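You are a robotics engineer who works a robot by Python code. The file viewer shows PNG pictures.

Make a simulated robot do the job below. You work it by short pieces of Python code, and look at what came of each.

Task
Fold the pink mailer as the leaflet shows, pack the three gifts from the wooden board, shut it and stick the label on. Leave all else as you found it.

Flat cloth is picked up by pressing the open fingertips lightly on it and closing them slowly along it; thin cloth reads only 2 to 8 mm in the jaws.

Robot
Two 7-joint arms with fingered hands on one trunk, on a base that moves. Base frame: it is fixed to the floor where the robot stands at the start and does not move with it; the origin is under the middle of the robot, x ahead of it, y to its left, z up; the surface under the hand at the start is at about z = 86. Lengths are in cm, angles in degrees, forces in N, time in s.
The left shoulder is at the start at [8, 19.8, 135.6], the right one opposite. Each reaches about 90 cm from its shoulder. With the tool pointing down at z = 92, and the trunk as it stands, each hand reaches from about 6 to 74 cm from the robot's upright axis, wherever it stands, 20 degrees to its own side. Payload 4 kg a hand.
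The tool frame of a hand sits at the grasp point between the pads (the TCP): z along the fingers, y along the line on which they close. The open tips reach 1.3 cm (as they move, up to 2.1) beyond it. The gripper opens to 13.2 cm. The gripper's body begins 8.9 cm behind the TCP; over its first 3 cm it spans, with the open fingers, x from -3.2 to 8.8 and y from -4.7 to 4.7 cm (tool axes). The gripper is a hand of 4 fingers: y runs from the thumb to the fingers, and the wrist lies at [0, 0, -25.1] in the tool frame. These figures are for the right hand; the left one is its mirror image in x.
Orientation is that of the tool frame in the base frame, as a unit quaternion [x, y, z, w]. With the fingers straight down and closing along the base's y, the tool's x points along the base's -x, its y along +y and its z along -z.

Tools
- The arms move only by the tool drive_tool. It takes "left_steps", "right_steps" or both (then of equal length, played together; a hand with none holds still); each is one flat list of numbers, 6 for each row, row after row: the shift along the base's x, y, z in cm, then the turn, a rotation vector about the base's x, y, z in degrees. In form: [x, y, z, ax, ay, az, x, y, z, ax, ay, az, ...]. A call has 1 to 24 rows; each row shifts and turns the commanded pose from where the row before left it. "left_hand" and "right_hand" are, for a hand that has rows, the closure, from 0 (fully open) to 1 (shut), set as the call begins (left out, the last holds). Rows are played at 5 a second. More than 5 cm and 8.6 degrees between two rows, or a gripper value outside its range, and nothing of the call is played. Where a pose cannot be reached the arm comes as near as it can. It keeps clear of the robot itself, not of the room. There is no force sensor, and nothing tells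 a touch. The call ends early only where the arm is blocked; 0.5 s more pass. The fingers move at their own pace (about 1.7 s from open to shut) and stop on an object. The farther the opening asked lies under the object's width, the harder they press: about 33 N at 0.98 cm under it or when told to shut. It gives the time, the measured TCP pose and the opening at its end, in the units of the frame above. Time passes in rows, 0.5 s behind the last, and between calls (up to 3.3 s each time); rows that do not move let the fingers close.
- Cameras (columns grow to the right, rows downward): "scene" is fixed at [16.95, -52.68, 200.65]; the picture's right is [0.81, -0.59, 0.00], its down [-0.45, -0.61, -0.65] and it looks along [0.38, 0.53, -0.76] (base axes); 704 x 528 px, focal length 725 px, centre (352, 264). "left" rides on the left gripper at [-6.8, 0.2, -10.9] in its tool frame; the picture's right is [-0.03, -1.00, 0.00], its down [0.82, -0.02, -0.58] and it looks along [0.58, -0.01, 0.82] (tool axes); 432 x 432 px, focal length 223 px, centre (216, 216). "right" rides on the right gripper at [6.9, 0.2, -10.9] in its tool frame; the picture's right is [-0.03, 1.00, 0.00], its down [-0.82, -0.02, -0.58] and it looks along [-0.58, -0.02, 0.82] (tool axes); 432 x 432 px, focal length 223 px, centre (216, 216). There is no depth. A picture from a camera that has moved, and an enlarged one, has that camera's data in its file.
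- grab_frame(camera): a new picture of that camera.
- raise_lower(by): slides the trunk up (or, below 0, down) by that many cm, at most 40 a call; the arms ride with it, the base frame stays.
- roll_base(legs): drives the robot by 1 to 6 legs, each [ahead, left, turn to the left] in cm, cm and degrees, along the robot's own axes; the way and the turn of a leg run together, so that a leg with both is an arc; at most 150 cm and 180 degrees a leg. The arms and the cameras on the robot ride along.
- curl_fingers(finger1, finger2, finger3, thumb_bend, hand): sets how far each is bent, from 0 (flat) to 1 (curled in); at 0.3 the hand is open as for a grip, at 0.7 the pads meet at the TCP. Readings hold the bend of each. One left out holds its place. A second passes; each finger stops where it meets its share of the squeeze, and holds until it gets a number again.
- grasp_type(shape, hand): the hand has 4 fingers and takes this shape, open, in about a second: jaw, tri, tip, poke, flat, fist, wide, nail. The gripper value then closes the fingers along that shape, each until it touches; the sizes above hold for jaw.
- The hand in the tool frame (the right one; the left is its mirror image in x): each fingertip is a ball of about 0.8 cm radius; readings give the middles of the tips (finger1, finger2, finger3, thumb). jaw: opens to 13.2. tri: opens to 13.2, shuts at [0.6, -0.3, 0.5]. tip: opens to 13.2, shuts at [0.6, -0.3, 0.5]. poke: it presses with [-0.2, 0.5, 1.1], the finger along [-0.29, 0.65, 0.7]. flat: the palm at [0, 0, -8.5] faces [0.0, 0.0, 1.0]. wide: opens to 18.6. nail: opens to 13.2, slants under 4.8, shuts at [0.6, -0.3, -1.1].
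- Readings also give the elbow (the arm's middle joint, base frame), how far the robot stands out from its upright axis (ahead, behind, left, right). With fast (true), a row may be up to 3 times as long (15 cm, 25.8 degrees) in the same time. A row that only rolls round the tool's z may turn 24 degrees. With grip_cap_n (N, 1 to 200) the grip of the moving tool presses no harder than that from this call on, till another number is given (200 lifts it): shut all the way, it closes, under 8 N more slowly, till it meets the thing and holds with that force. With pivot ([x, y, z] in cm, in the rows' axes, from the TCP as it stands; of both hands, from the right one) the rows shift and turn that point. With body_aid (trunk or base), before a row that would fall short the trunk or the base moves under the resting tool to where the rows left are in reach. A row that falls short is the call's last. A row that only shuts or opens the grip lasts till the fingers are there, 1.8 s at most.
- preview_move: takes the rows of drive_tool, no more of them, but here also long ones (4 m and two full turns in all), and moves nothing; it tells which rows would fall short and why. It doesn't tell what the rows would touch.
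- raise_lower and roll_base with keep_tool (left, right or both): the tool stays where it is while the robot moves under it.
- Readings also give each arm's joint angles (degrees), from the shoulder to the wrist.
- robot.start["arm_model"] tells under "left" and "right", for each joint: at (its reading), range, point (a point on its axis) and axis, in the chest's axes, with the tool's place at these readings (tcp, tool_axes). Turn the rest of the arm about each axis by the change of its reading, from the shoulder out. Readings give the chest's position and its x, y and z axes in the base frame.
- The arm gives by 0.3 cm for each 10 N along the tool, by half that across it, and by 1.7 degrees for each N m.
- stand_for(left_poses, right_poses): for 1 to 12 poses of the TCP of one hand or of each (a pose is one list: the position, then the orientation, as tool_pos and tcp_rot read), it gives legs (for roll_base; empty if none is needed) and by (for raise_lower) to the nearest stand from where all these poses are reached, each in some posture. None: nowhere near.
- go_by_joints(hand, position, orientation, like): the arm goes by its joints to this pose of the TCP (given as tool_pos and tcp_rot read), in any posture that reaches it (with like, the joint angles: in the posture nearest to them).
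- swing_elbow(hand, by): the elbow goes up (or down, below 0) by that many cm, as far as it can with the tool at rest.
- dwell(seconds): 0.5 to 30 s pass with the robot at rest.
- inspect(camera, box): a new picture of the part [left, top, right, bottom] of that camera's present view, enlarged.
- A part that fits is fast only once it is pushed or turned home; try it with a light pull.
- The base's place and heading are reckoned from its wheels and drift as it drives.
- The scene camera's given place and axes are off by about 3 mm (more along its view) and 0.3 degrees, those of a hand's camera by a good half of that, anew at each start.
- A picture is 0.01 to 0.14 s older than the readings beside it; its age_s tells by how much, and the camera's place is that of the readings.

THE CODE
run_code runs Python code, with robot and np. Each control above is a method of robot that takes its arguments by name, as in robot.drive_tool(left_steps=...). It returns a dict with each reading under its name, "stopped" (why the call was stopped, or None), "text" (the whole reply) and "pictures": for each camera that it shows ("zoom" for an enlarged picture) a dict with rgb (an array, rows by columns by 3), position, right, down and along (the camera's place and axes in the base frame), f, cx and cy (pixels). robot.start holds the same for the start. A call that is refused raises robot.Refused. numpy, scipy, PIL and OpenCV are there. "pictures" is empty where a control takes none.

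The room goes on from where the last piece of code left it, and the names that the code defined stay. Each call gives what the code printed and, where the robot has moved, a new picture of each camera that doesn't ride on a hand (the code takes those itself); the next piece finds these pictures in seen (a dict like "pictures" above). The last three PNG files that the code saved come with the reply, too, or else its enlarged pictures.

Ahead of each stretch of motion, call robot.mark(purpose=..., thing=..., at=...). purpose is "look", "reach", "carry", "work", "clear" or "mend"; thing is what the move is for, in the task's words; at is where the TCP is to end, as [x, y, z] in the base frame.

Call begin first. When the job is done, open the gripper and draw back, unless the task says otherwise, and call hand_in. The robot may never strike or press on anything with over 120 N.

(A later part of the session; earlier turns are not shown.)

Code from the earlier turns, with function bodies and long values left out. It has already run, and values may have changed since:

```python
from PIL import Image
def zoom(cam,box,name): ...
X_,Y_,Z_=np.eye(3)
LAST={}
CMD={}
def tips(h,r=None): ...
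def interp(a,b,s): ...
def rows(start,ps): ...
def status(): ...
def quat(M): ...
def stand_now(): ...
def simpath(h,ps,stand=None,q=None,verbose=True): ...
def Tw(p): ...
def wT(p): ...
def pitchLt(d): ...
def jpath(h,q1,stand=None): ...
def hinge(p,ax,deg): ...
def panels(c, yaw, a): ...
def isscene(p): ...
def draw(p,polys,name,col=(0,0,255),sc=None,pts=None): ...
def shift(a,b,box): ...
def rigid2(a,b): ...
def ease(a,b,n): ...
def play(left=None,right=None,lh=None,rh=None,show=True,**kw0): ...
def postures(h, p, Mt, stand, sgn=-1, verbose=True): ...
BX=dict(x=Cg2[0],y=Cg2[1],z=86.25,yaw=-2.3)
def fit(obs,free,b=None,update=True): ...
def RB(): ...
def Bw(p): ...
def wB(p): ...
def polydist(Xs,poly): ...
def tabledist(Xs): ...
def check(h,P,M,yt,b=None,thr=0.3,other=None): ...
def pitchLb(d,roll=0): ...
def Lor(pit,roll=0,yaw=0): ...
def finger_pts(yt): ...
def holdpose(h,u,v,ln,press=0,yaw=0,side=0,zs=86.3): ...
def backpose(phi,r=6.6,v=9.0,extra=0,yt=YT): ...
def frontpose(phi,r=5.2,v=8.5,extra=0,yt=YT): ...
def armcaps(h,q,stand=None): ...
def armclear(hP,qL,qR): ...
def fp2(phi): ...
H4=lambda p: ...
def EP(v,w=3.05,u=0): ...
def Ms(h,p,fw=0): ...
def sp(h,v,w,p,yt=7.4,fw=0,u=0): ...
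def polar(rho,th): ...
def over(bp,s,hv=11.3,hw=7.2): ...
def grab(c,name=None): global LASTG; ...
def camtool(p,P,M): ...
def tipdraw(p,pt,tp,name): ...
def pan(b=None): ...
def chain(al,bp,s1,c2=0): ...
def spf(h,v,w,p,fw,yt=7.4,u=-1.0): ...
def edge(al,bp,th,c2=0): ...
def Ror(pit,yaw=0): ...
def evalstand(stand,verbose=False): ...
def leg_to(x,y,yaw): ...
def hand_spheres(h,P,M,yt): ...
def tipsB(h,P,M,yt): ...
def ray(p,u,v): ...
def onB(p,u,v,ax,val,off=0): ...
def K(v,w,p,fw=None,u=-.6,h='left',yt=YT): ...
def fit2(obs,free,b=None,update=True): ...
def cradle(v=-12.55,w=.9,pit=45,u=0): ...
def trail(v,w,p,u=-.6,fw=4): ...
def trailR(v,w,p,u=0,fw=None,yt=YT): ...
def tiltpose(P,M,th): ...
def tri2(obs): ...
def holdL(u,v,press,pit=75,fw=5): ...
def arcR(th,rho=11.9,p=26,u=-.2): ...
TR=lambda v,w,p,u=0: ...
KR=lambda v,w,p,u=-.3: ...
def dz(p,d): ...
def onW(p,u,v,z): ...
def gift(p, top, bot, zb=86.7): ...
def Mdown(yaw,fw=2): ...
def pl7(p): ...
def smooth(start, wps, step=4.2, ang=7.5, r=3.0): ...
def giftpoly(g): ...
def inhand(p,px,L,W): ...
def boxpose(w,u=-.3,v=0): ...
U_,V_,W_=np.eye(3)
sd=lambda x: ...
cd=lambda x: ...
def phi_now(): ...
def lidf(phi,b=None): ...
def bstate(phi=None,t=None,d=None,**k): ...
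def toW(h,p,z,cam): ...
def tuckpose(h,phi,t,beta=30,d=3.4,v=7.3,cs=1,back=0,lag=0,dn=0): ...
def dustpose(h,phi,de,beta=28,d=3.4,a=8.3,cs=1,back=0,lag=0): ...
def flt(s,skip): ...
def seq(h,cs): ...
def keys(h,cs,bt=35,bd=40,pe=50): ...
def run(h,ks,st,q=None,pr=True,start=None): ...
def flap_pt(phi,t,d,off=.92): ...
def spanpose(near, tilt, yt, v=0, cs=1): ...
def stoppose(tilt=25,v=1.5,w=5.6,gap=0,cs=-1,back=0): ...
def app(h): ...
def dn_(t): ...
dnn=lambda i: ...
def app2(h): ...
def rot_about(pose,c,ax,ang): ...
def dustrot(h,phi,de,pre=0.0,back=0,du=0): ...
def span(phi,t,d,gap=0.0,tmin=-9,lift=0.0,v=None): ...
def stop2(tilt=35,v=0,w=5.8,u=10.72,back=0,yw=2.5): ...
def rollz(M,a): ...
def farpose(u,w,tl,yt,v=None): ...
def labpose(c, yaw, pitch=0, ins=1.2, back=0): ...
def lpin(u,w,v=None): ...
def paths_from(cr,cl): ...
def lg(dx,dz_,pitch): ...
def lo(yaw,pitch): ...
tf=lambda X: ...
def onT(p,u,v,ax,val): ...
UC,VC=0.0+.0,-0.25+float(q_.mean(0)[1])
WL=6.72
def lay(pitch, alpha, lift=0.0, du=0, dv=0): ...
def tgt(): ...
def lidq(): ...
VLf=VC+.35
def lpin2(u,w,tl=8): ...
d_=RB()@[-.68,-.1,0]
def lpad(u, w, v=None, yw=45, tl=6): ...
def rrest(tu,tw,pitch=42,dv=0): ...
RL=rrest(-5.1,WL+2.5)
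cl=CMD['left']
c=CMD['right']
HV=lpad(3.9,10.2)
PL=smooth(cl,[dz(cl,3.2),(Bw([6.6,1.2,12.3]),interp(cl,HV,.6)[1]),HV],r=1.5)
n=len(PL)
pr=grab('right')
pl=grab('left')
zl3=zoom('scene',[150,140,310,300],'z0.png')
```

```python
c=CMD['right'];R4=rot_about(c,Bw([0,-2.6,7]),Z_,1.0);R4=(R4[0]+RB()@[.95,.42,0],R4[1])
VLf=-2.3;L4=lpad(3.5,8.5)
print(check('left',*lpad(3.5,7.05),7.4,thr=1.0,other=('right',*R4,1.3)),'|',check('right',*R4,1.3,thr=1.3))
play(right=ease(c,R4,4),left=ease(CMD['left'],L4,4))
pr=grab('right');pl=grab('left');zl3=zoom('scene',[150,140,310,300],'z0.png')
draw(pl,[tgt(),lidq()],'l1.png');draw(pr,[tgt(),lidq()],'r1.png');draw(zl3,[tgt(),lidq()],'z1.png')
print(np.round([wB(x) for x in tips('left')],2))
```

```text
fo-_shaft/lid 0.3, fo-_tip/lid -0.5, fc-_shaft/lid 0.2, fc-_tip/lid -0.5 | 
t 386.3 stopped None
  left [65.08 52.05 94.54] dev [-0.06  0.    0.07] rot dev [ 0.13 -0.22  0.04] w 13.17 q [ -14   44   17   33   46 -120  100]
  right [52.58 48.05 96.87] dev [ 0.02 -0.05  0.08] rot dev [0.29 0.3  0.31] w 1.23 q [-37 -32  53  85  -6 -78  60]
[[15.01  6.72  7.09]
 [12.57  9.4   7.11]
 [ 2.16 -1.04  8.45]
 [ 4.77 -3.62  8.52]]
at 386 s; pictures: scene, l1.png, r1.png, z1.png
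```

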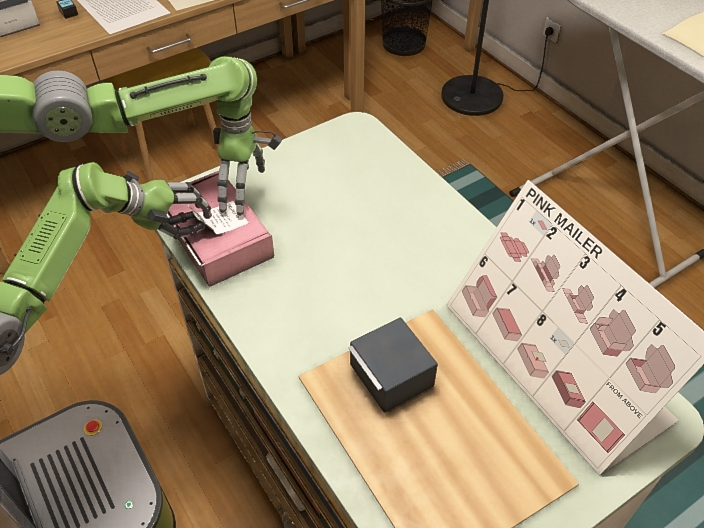

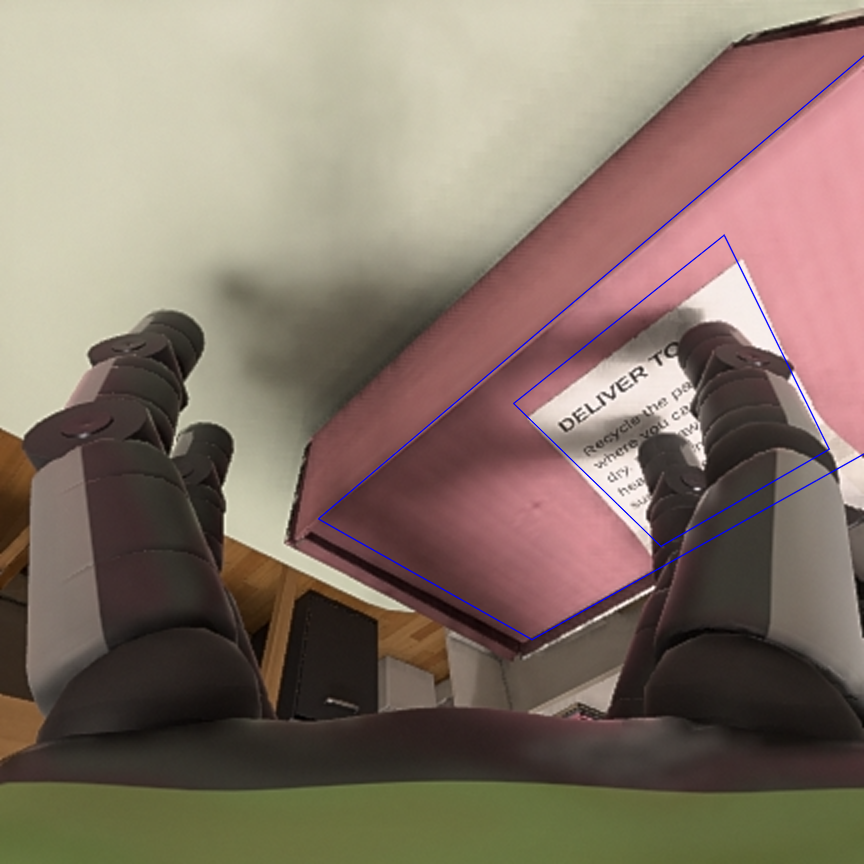

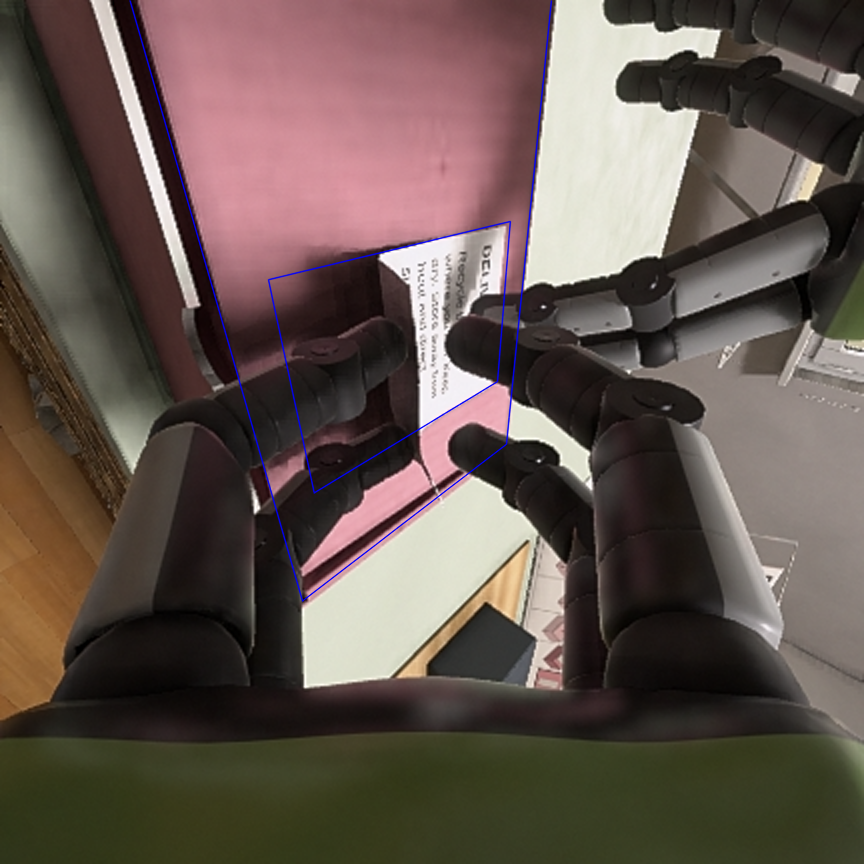

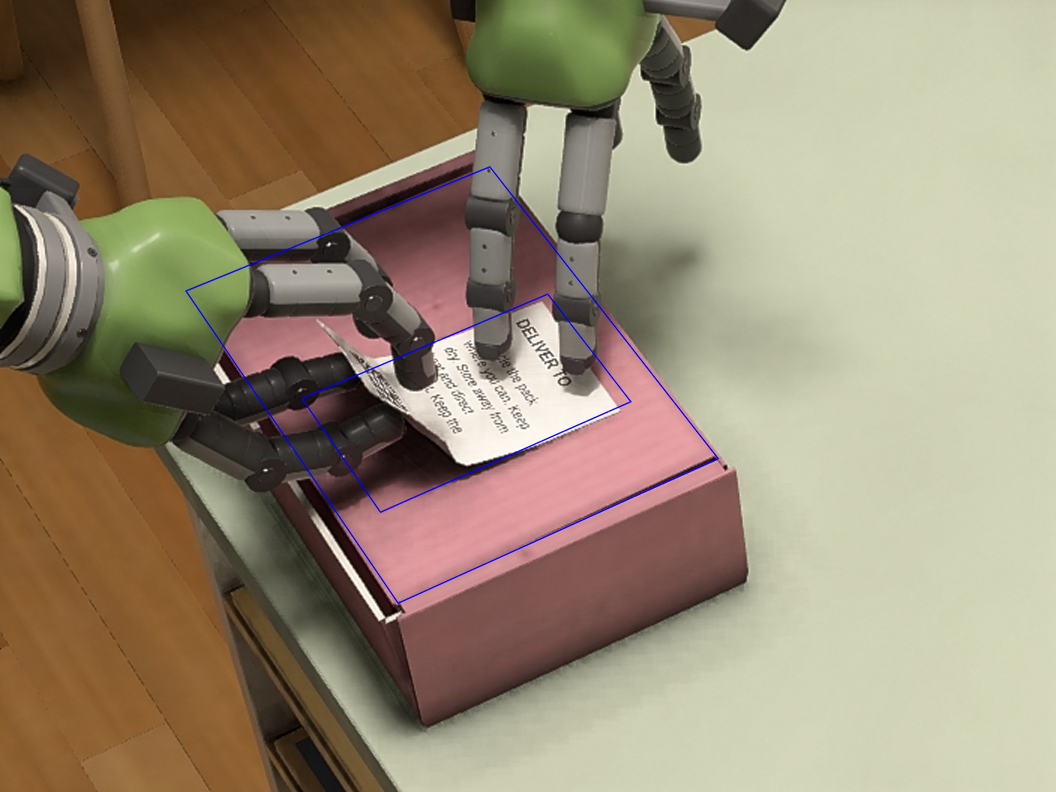

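```python
def lc(pts,p=None): return [np.round(onB(p or pl,u/2,v/2,2,WL),2)[:2].tolist() for u,v in pts]
def sc_(pts,p=None,k=1.5): return [np.round(wB(onW(p or zl3,u/k,v/k,86.25+WL)),2)[:2].tolist() for u,v in pts]
print('left cam label',lc([(742,258),(529,414),(640,535)]),'lid back',lc([(312,526),(600,278),(858,58)]),'lid left',lc([(420,590)]))
print('scene label',sc_([(620,411),(541,302),(467,465)]),'lid',sc_([(719,458),(398,602),(657,374),(484,168)]))
print('right cam',lc([(505,226),(378,253)],pr),'lid back',lc([(538,140)],pr),'lid front',lc([(190,200)],pr))
z2=zoom('scene',[180,175,260,240],'z1.png');z1=zoom('right',[160,95,280,265],'z0.png')
```

```text
left cam label [[4.68, -6.07], [4.95, 1.56], [-4.15, 1.96]] lid back [[7.14, 10.72], [7.25, -2.72], [7.26, -9.88]] lid left [[0.8, 10.96]]
scene label [[5.07, -6.16], [5.24, 1.4], [-1.61, -5.47]] lid [[7.24, -10.73], [-7.18, -10.69], [7.37, -5.09], [6.95, 10.33]]
right cam [[5.33, 1.55], [-1.78, 1.68]] lid back [[7.25, 4.52]] lid front [[-7.14, 3.71]]
at 386 s; pictures: z1.png, z0.png
```

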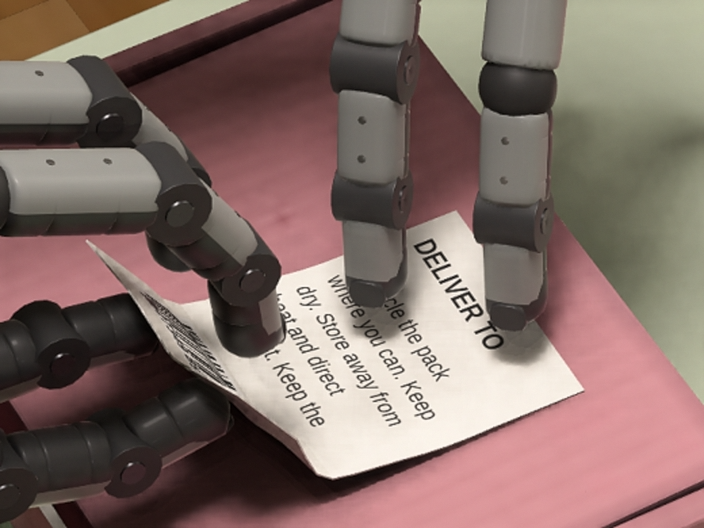

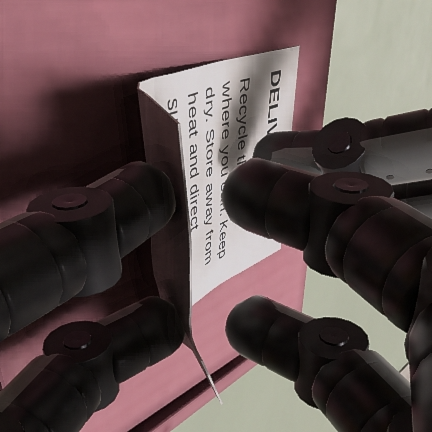

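```python
VLf=-2.25
robot.mark(purpose='work',thing='label, press the far end on',at=[float(x) for x in lpad(3.0,7.0)[0]])
play(left=[lpad(3.15,8.0),lpad(3.0,7.45),lpad(3.0,7.1),lpad(3.0,6.98),lpad(3.0,6.98),lpad(3.0,6.98)])
print(np.round([wB(x) for x in tips('left')],2))
zl3=zoom('scene',[150,140,310,300],'z0.png');draw(zl3,[tgt(),lidq()],'z2.png')
c=CMD['right'];R5=(c[0]+RB()@[-1.8,0,0.1],c[1])
robot.mark(purpose='clear',thing='label',at=[float(x) for x in R5[0]])
play(right=ease(c,R5,5))
pr=grab('right');pl=grab('left');zl3=zoom('scene',[150,140,310,300],'z0.png')
Image.open('z2.png').save('z2.png');draw(pr,[tgt(),lidq()],'r1.png');draw(zl3,[tgt(),lidq()],'z1.png')
```

```text
t 387.5 stopped None
  left [64.7  52.24 93.29] dev [0.06 0.12 0.34] rot dev [-0.21  0.17 -0.12] w 13.1 q [ -14   44   16   33   45 -118   98]
  right [52.57 48.09 96.86] dev [ 0.01 -0.01  0.07] rot dev [0.29 0.3  0.31] w 1.23 q [-37 -32  53  85  -6 -78  60]
[[14.62  6.87  5.78]
 [12.19  9.55  5.79]
 [ 1.72 -0.91  7.29]
 [ 4.22 -3.49  7.55]]
t 389.0 stopped None
  left [64.66 52.22 93.32] dev [0.02 0.1  0.37] rot dev [-0.51  0.05 -0.2 ] w 13.12 q [ -14   44   16   33   45 -118   98]
  right [50.76 48.09 97.14] dev [-0.   -0.11  0.25] rot dev [0.24 0.19 0.2 ] w 1.23 q [-39 -35  53  87  -7 -79  63]
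at 389 s; pictures: scene, z2.png, r1.png, z1.png
```

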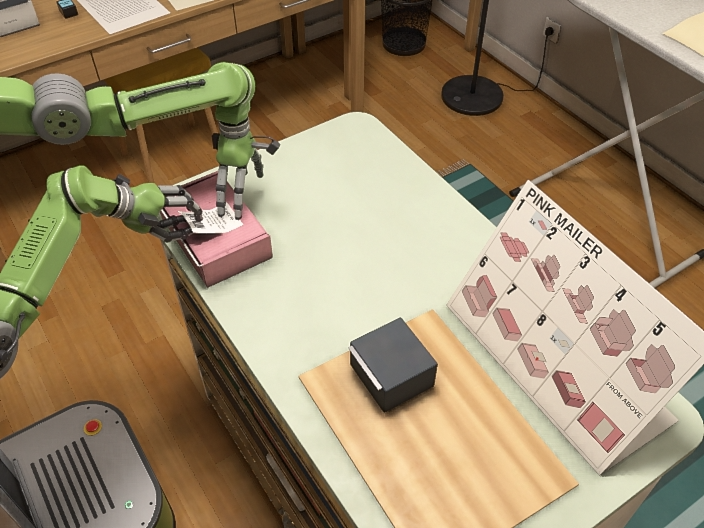

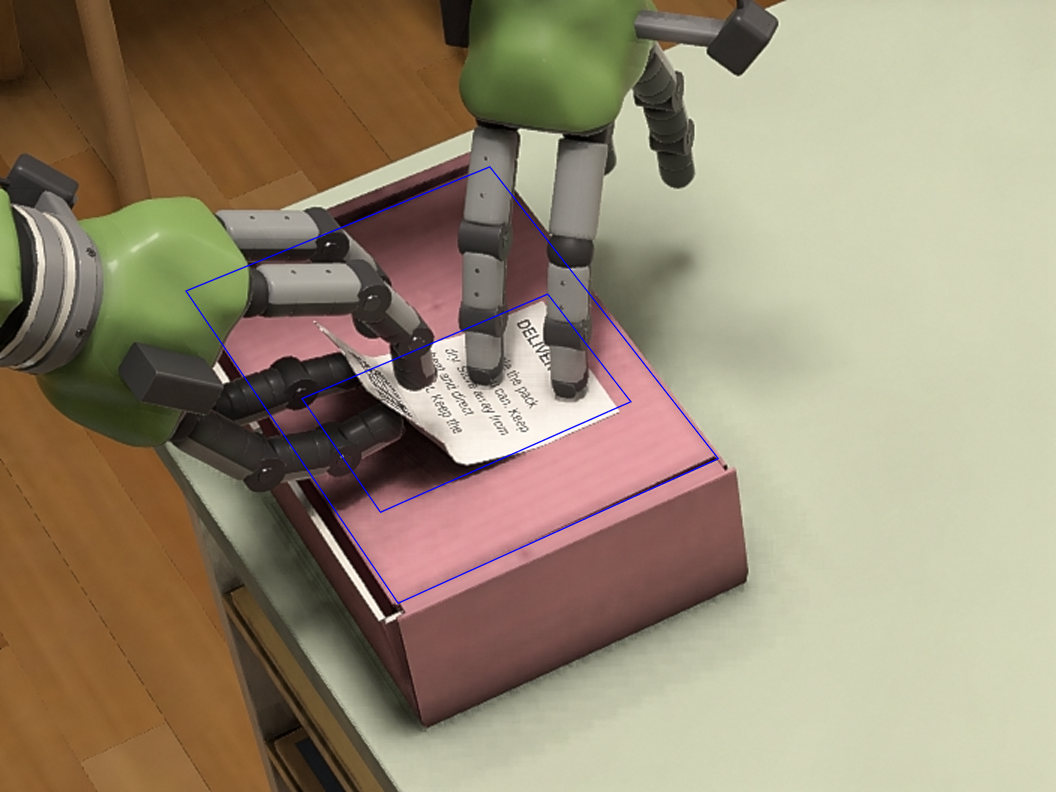

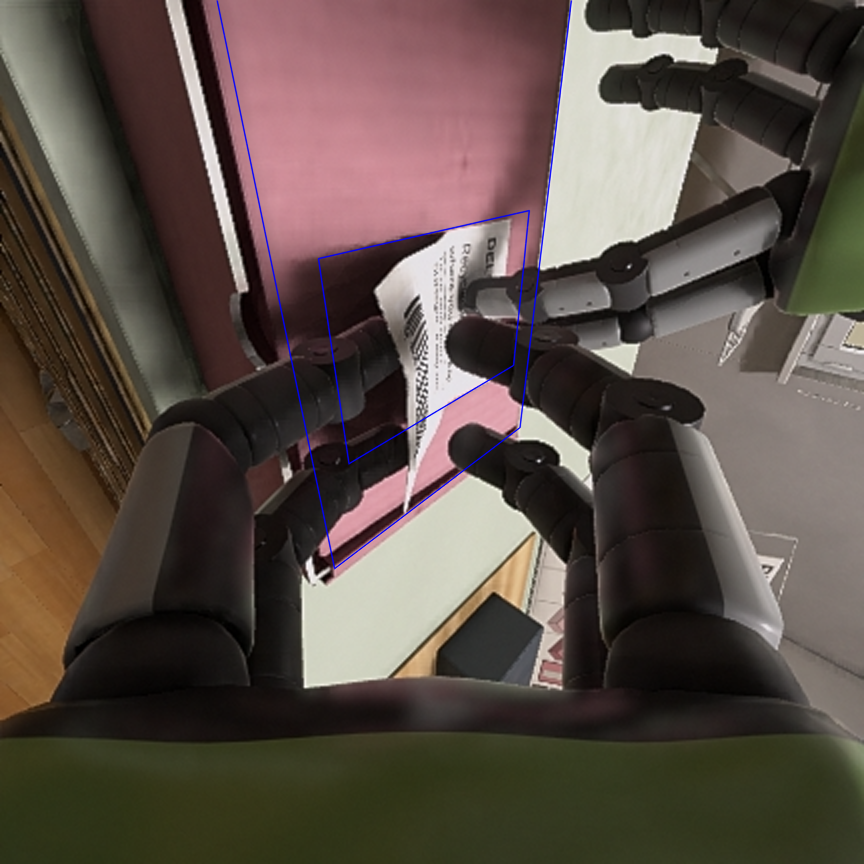

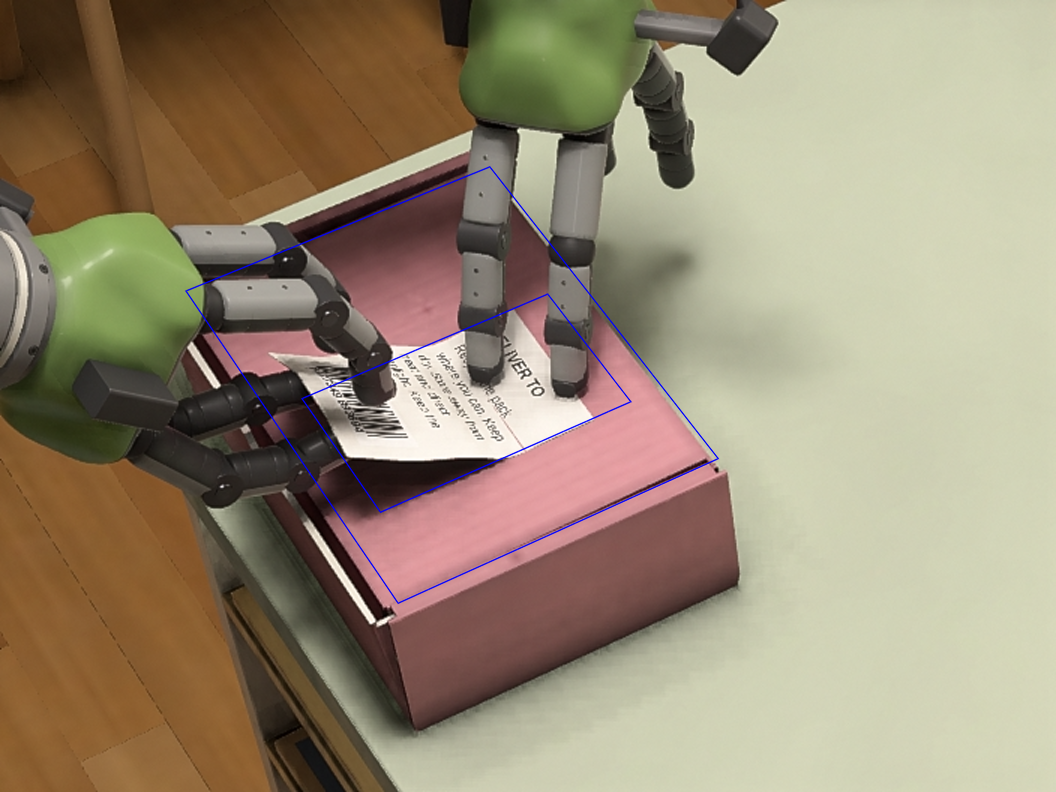

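```python
z2=zoom('scene',[175,180,250,240],'z1.png');z1=zoom('right',[165,125,245,265],'z0.png');z3=zoom('left',[240,110,432,300],'z2.png')
Image.fromarray(z1['rgb']).resize((z1['rgb'].shape[1]*2,z1['rgb'].shape[0]*2),Image.BICUBIC).point(lambda x:int(255*(x/255)**.6)).save('z0.png')
print(z1['rgb'].shape,LAST['right_fingertips'],LAST['right_bend'],LAST['left_fingertips'],np.round([wB(x) for x in tips('left')],2),np.round([wB(x) for x in tips('right')],2))
```

```text
(432, 432, 3) [[1.84, 1.24, 0.48], [-1.85, 1.28, 0.55], [-1.82, -1.47, 0.54], [1.71, -1.36, 0.5]] [0.68, 0.67, 0.67, 0.66] [[-1.8, 7.23, 0.48], [1.81, 7.4, 0.44], [1.84, -7.45, 0.46], [-1.9, -7.42, 0.56]] [[14.59  6.83  5.8 ]
 [12.17  9.51  5.8 ]
 [ 1.66 -0.86  7.43]
 [ 4.31 -3.5   7.35]] [[-4.25  0.07 11.49]
 [-4.09 -3.62 11.46]
 [-5.95 -3.62  9.43]
 [-5.98 -0.09  9.55]]
at 389 s; pictures: z1.png, z2.png, z0.png
```

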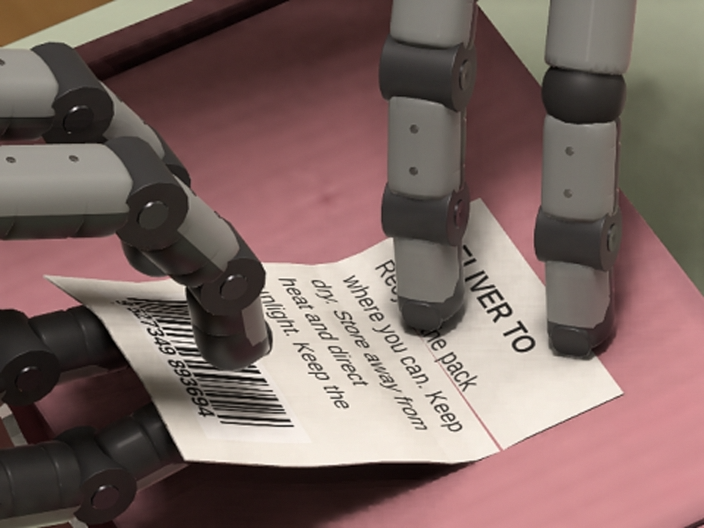

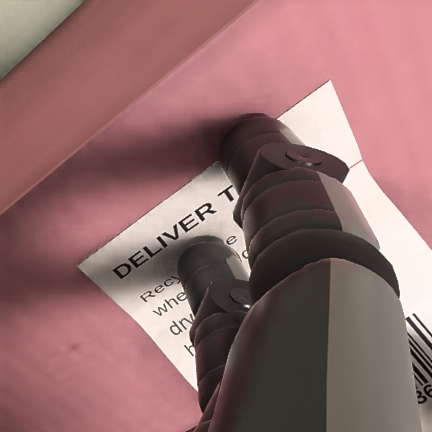

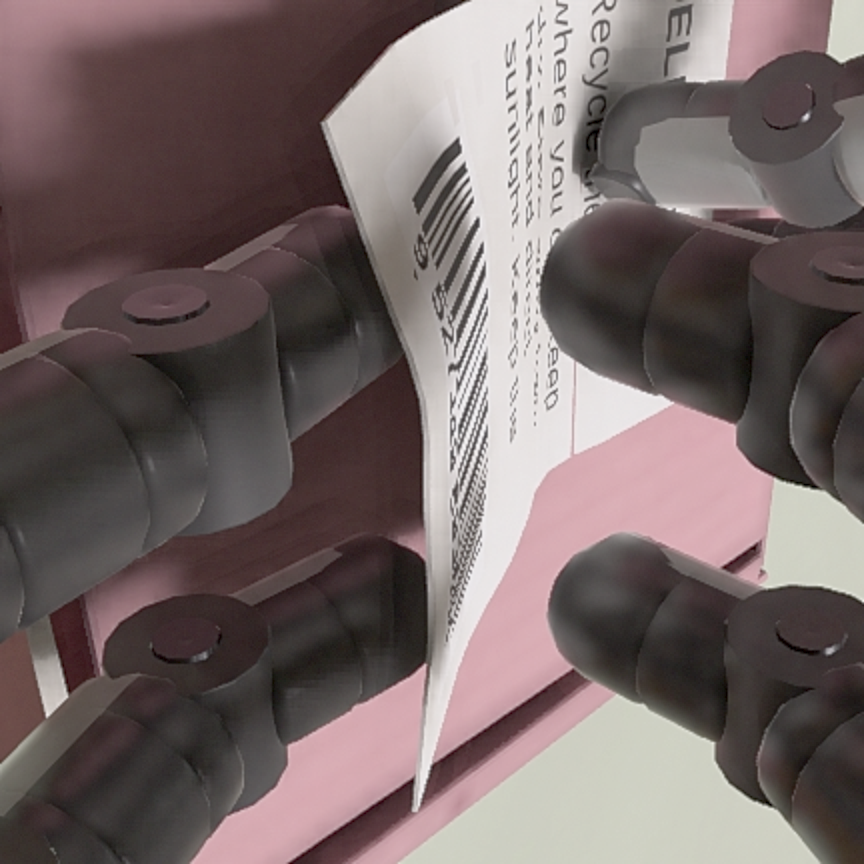

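```python
z3=zoom('left',[365,130,432,200],'z2.png');z4=zoom('left',[265,205,345,285],'z3.png');z1=zoom('right',[205,95,275,165],'z0.png')
print('scene label',sc_([(622,393),(480,199),(501,451),(470,463)],z2,1),'line',sc_([(440,374)],z2,1),'lid',sc_([(710,464),(388,608),(650,383),(476,172)]))
print('left cam',lc([(2*(240+330/432*192),2*(110+80/432*190)),(2*(240+79/432*192),2*(110+266/432*190))]))
```

```text
scene label [[3.93, -5.96], [4.04, 1.61], [0.73, -6.1], [-0.04, -6.05]] line [[0.64, -3.11]] lid [[6.77, -10.83], [-7.64, -10.76], [6.88, -5.4], [6.54, 10.28]]
left cam [[3.56, -5.82], [3.59, 1.9]]
at 389 s; pictures: z2.png, z3.png, z0.png
```

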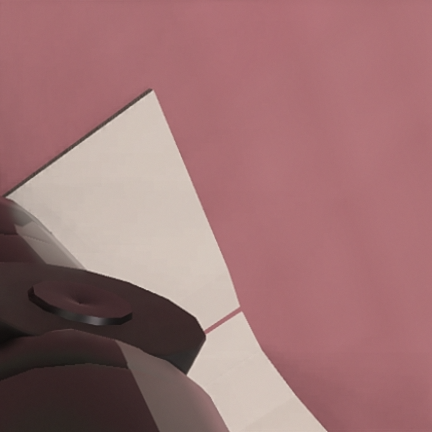

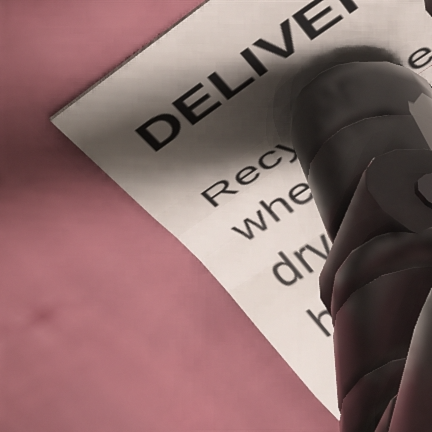

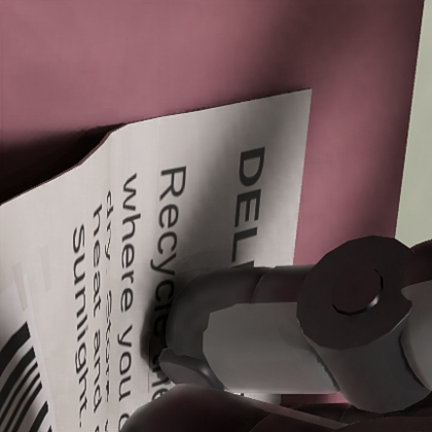

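```python
d_=RB()@[-.47,-.0,0];BX['x']+=d_[0];BX['y']+=d_[1]
cl=CMD['left'];L5=(cl[0]+RB()@[.9,0,2.6],cl[1])
robot.mark(purpose='mend',thing='label, 9 mm off its line',at=[float(x) for x in L5[0]])
play(left=[dz(cl,.5),dz(cl,1.3),interp(dz(cl,1.3),L5,.7),L5])
pr=grab('right');pl=grab('left');z2=zoom('scene',[175,180,260,245],'z1.png');z1=zoom('right',[165,95,285,265],'z0.png')
draw(pl,[tgt(),lidq()],'l1.png')
```

```text
t 390.3 stopped None
  left [65.7  52.27 95.75] dev [0.16 0.2  0.2 ] rot dev [-0.04 -0.03 -0.12] w 13.17 q [ -14   46   17   31   46 -120  100]
  right [50.76 48.09 97.15] dev [-0.   -0.11  0.26] rot dev [-0.04  0.27  0.25] w 1.15 q [-39 -36  53  87  -7 -79  63]
at 390 s; pictures: scene, z1.png, z0.png, l1.png
```

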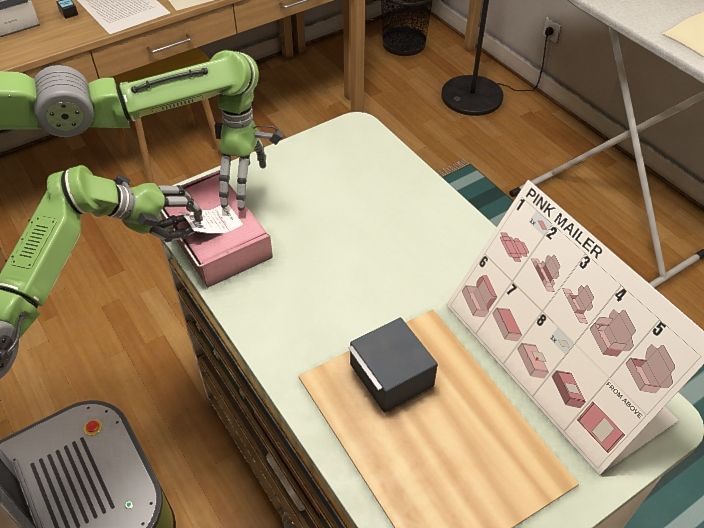

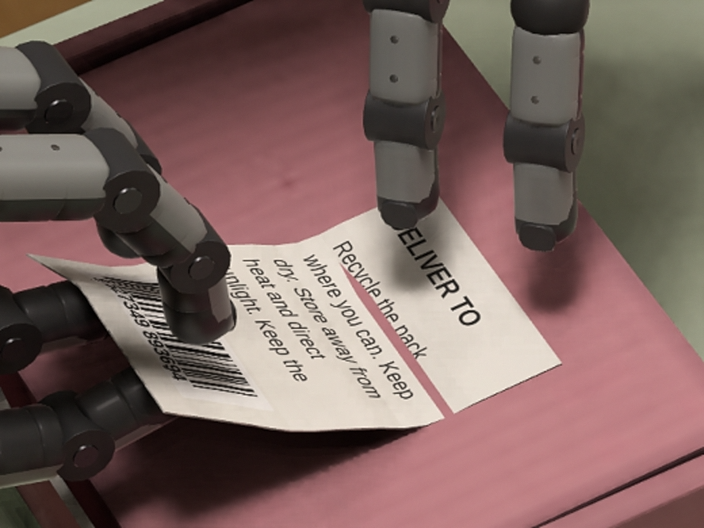

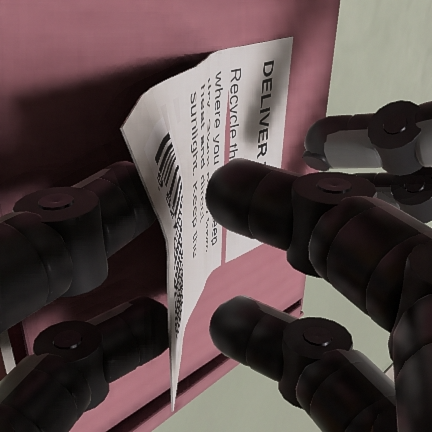

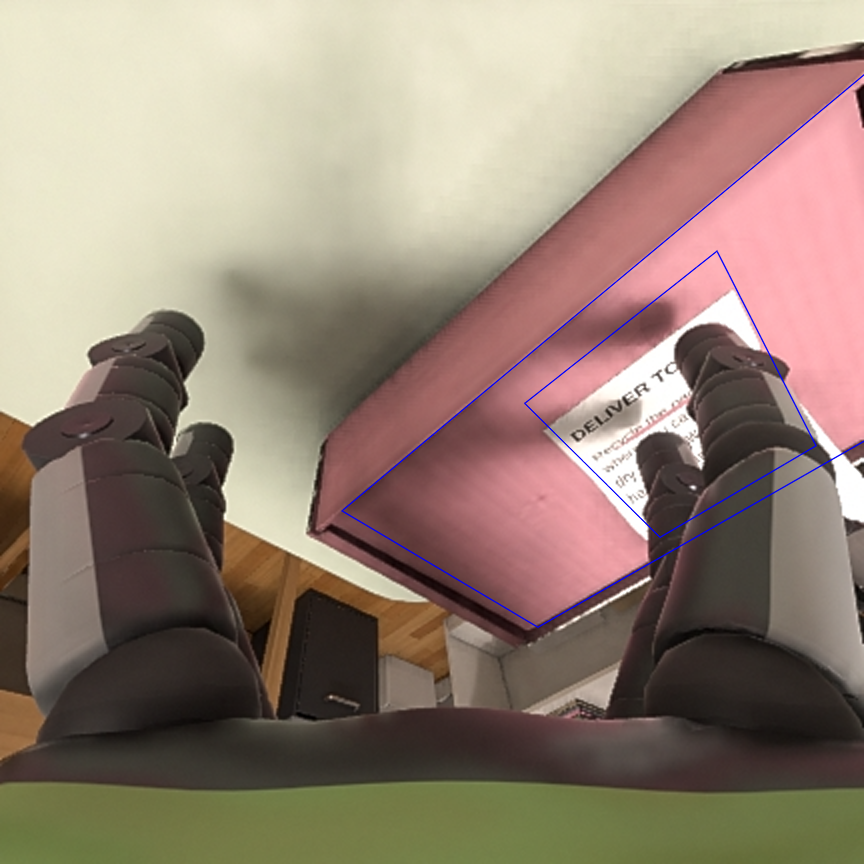

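```python
cl=CMD['left'];LH=lpad(3.7,6.82,v=4.6)
PL=smooth(cl,[lpad(3.7,9.2,v=4.0),lpad(3.7,7.6,v=4.6)],r=1.2)+[lpad(3.7,7.1,v=4.6),LH]
c=CMD['right'];R6=(c[0]+RB()@[.45,0,2.15],c[1])
print([check('left',*p,7.4,thr=.8,other=('right',*R6,1.3)) for p in PL[-3:]])
t_=robot.preview_move(left_steps=rows(cl,PL))['text'];print(t_);assert 'every row is in reach' in t_
robot.mark(purpose='mend',thing='label, peel up to lay again',at=[float(x) for x in R6[0]])
n=len(PL)
play(left=PL+[LH]*6,right=[c]*n+ease(c,R6,6))
pr=grab('right');pl=grab('left');zl3=zoom('scene',[150,140,310,300],'z0.png')
draw(pl,[tgt(),lidq()],'l1.png');draw(pr,[tgt(),lidq()],'r1.png');draw(zl3,[tgt(),lidq()],'z1.png')
```

```text
['fo-_tip/lid 0.1, fc-_shaft/lid 0.8, fc-_tip/lid 0.0', 'fo-_shaft/lid 0.3, fo-_tip/lid -0.4, fc-_shaft/lid 0.3, fc-_tip/lid -0.5', 'fo-_shaft/lid 0.0, fo-_tip/lid -0.7, fc-_shaft/lid -0.0, fc-_tip/lid -0.8']
every row is in reach
left fingertips at the last pose, as now bent (base frame): [[71.8, 62.5, 91.6], [69.4, 65.2, 91.6], [58.5, 55.5, 93.0], [60.9, 52.7, 93.0]]
t 393.8 stopped None
  left [65.24 59.14 93.2 ] dev [-0.01  0.19  0.41] rot dev [-0.79  0.29 -0.35] w 13.1 q [  -7   40   20   34   47 -121   93]
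  right [51.21 48.19 99.17] dev [-0.    0.02  0.13] rot dev [-0.04  0.27  0.25] w 1.14 q [-38 -35  56  88  -5 -82  62]
at 394 s; pictures: scene, l1.png, r1.png, z1.png
```

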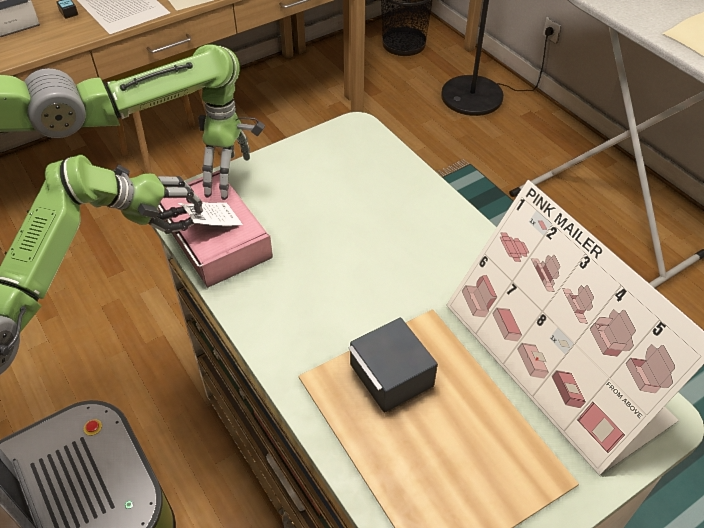

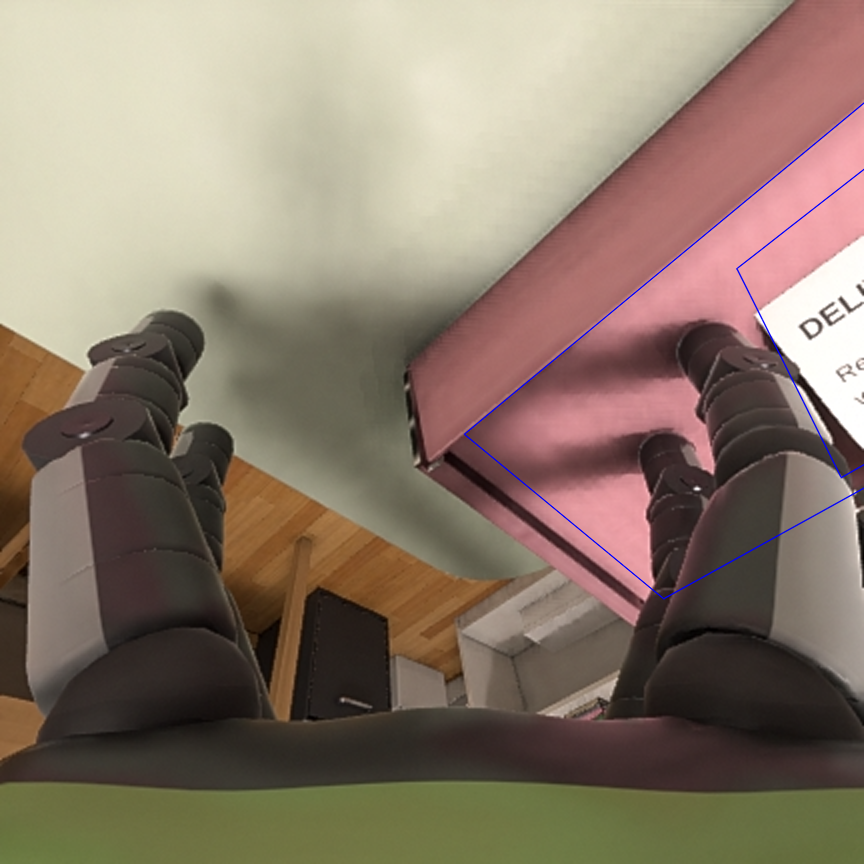

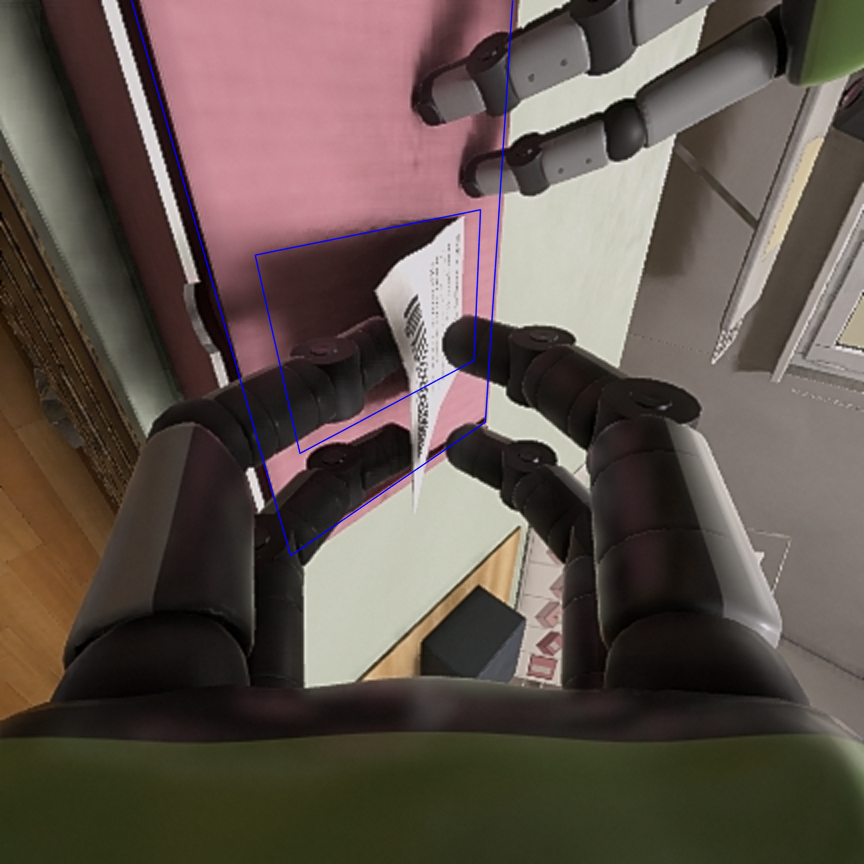

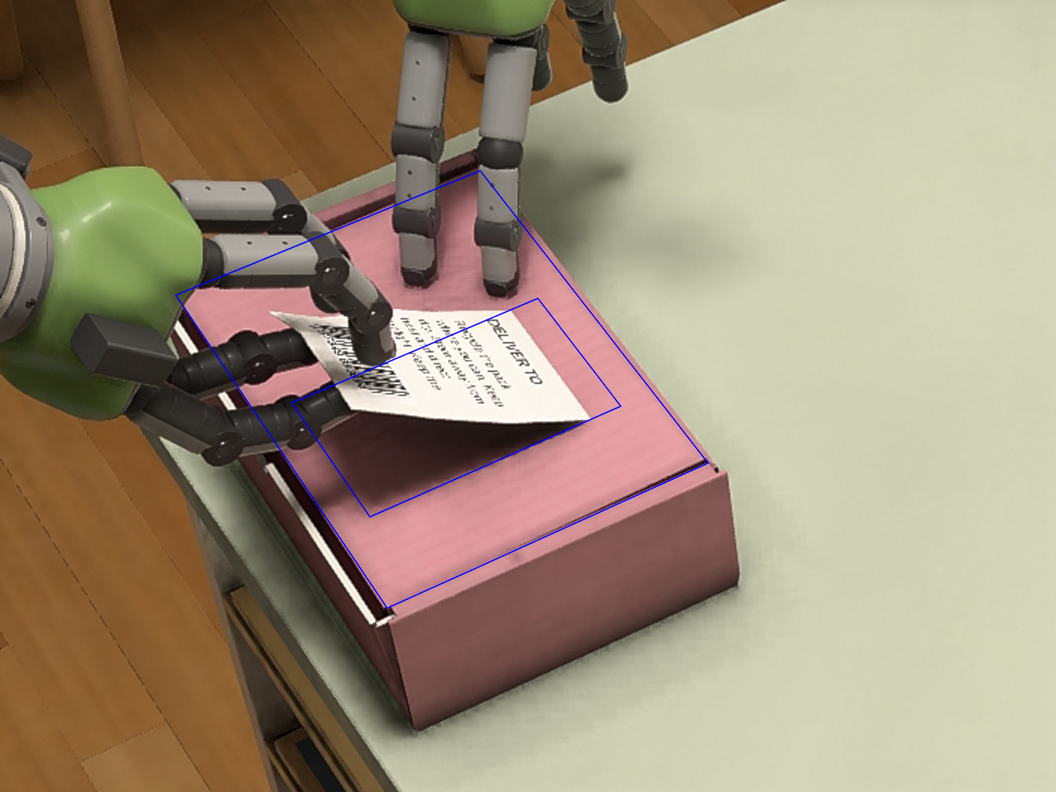

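```python
print('far',sc_([(589,420),(511,310)]),'lid',sc_([(710,464),(388,608),(650,383),(526,222)]))
tp=np.array([wB(x) for x in tips('right')]);print(np.round(tp,2),np.round(wB(CMD['right'][0]),2))
c=CMD['right'];ball=wB(c[0]+c[1]@np.array([0,-1.35,.47]));print('ball cmd',np.round(ball,2),'meas',np.round(tp[2:].mean(0),2),'yaw',np.degrees(np.arctan2(*(RB().T@c[1][:,2])[[1,0]])))
YW=1.5
def rball(u,w,pitch,v=None,yw=None):
    M=lo(YW if yw is None else yw,pitch);return Bw(np.array([u,VB if v is None else v,w])-M@np.array([0,-1.35,.47])),RB()@M
VB=float(ball[1])-.05
R7=rball(-4.15,WL+3.2,42)
play(right=ease(c,R7,5))
pr=grab('right');pl=grab('left');zl3=zoom('scene',[150,140,310,300],'z0.png')
draw(pl,[tgt(),lidq()],'l1.png');draw(pr,[tgt(),lidq()],'r1.png');draw(zl3,[tgt(),lidq()],'z1.png')
```

```text
far [[4.23, -5.92], [4.42, 1.66]] lid [[7.24, -10.83], [-7.17, -10.76], [7.35, -5.4], [7.41, 6.2]]
[[-3.39  0.14 13.39]
 [-3.23 -3.47 13.47]
 [-4.98 -3.5  11.62]
 [-5.07  0.03 11.58]] [-4.49 -1.69 12.79]
ball cmd [-5.04 -1.7  11.47] meas [-5.02 -1.74 11.6 ] yaw 0.999999999999999
t 395.1 stopped None
  left [65.25 59.12 93.22] dev [0.   0.17 0.43] rot dev [-0.78  0.29 -0.2 ] w 13.15 q [  -7   40   20   34   47 -121   93]
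  right [52.04 47.96 97.6 ] dev [-0.06 -0.12  0.11] rot dev [0.04 0.2  0.14] w 1.14 q [-37 -34  54  86  -6 -79  60]
at 395 s; pictures: scene, l1.png, r1.png, z1.png
```

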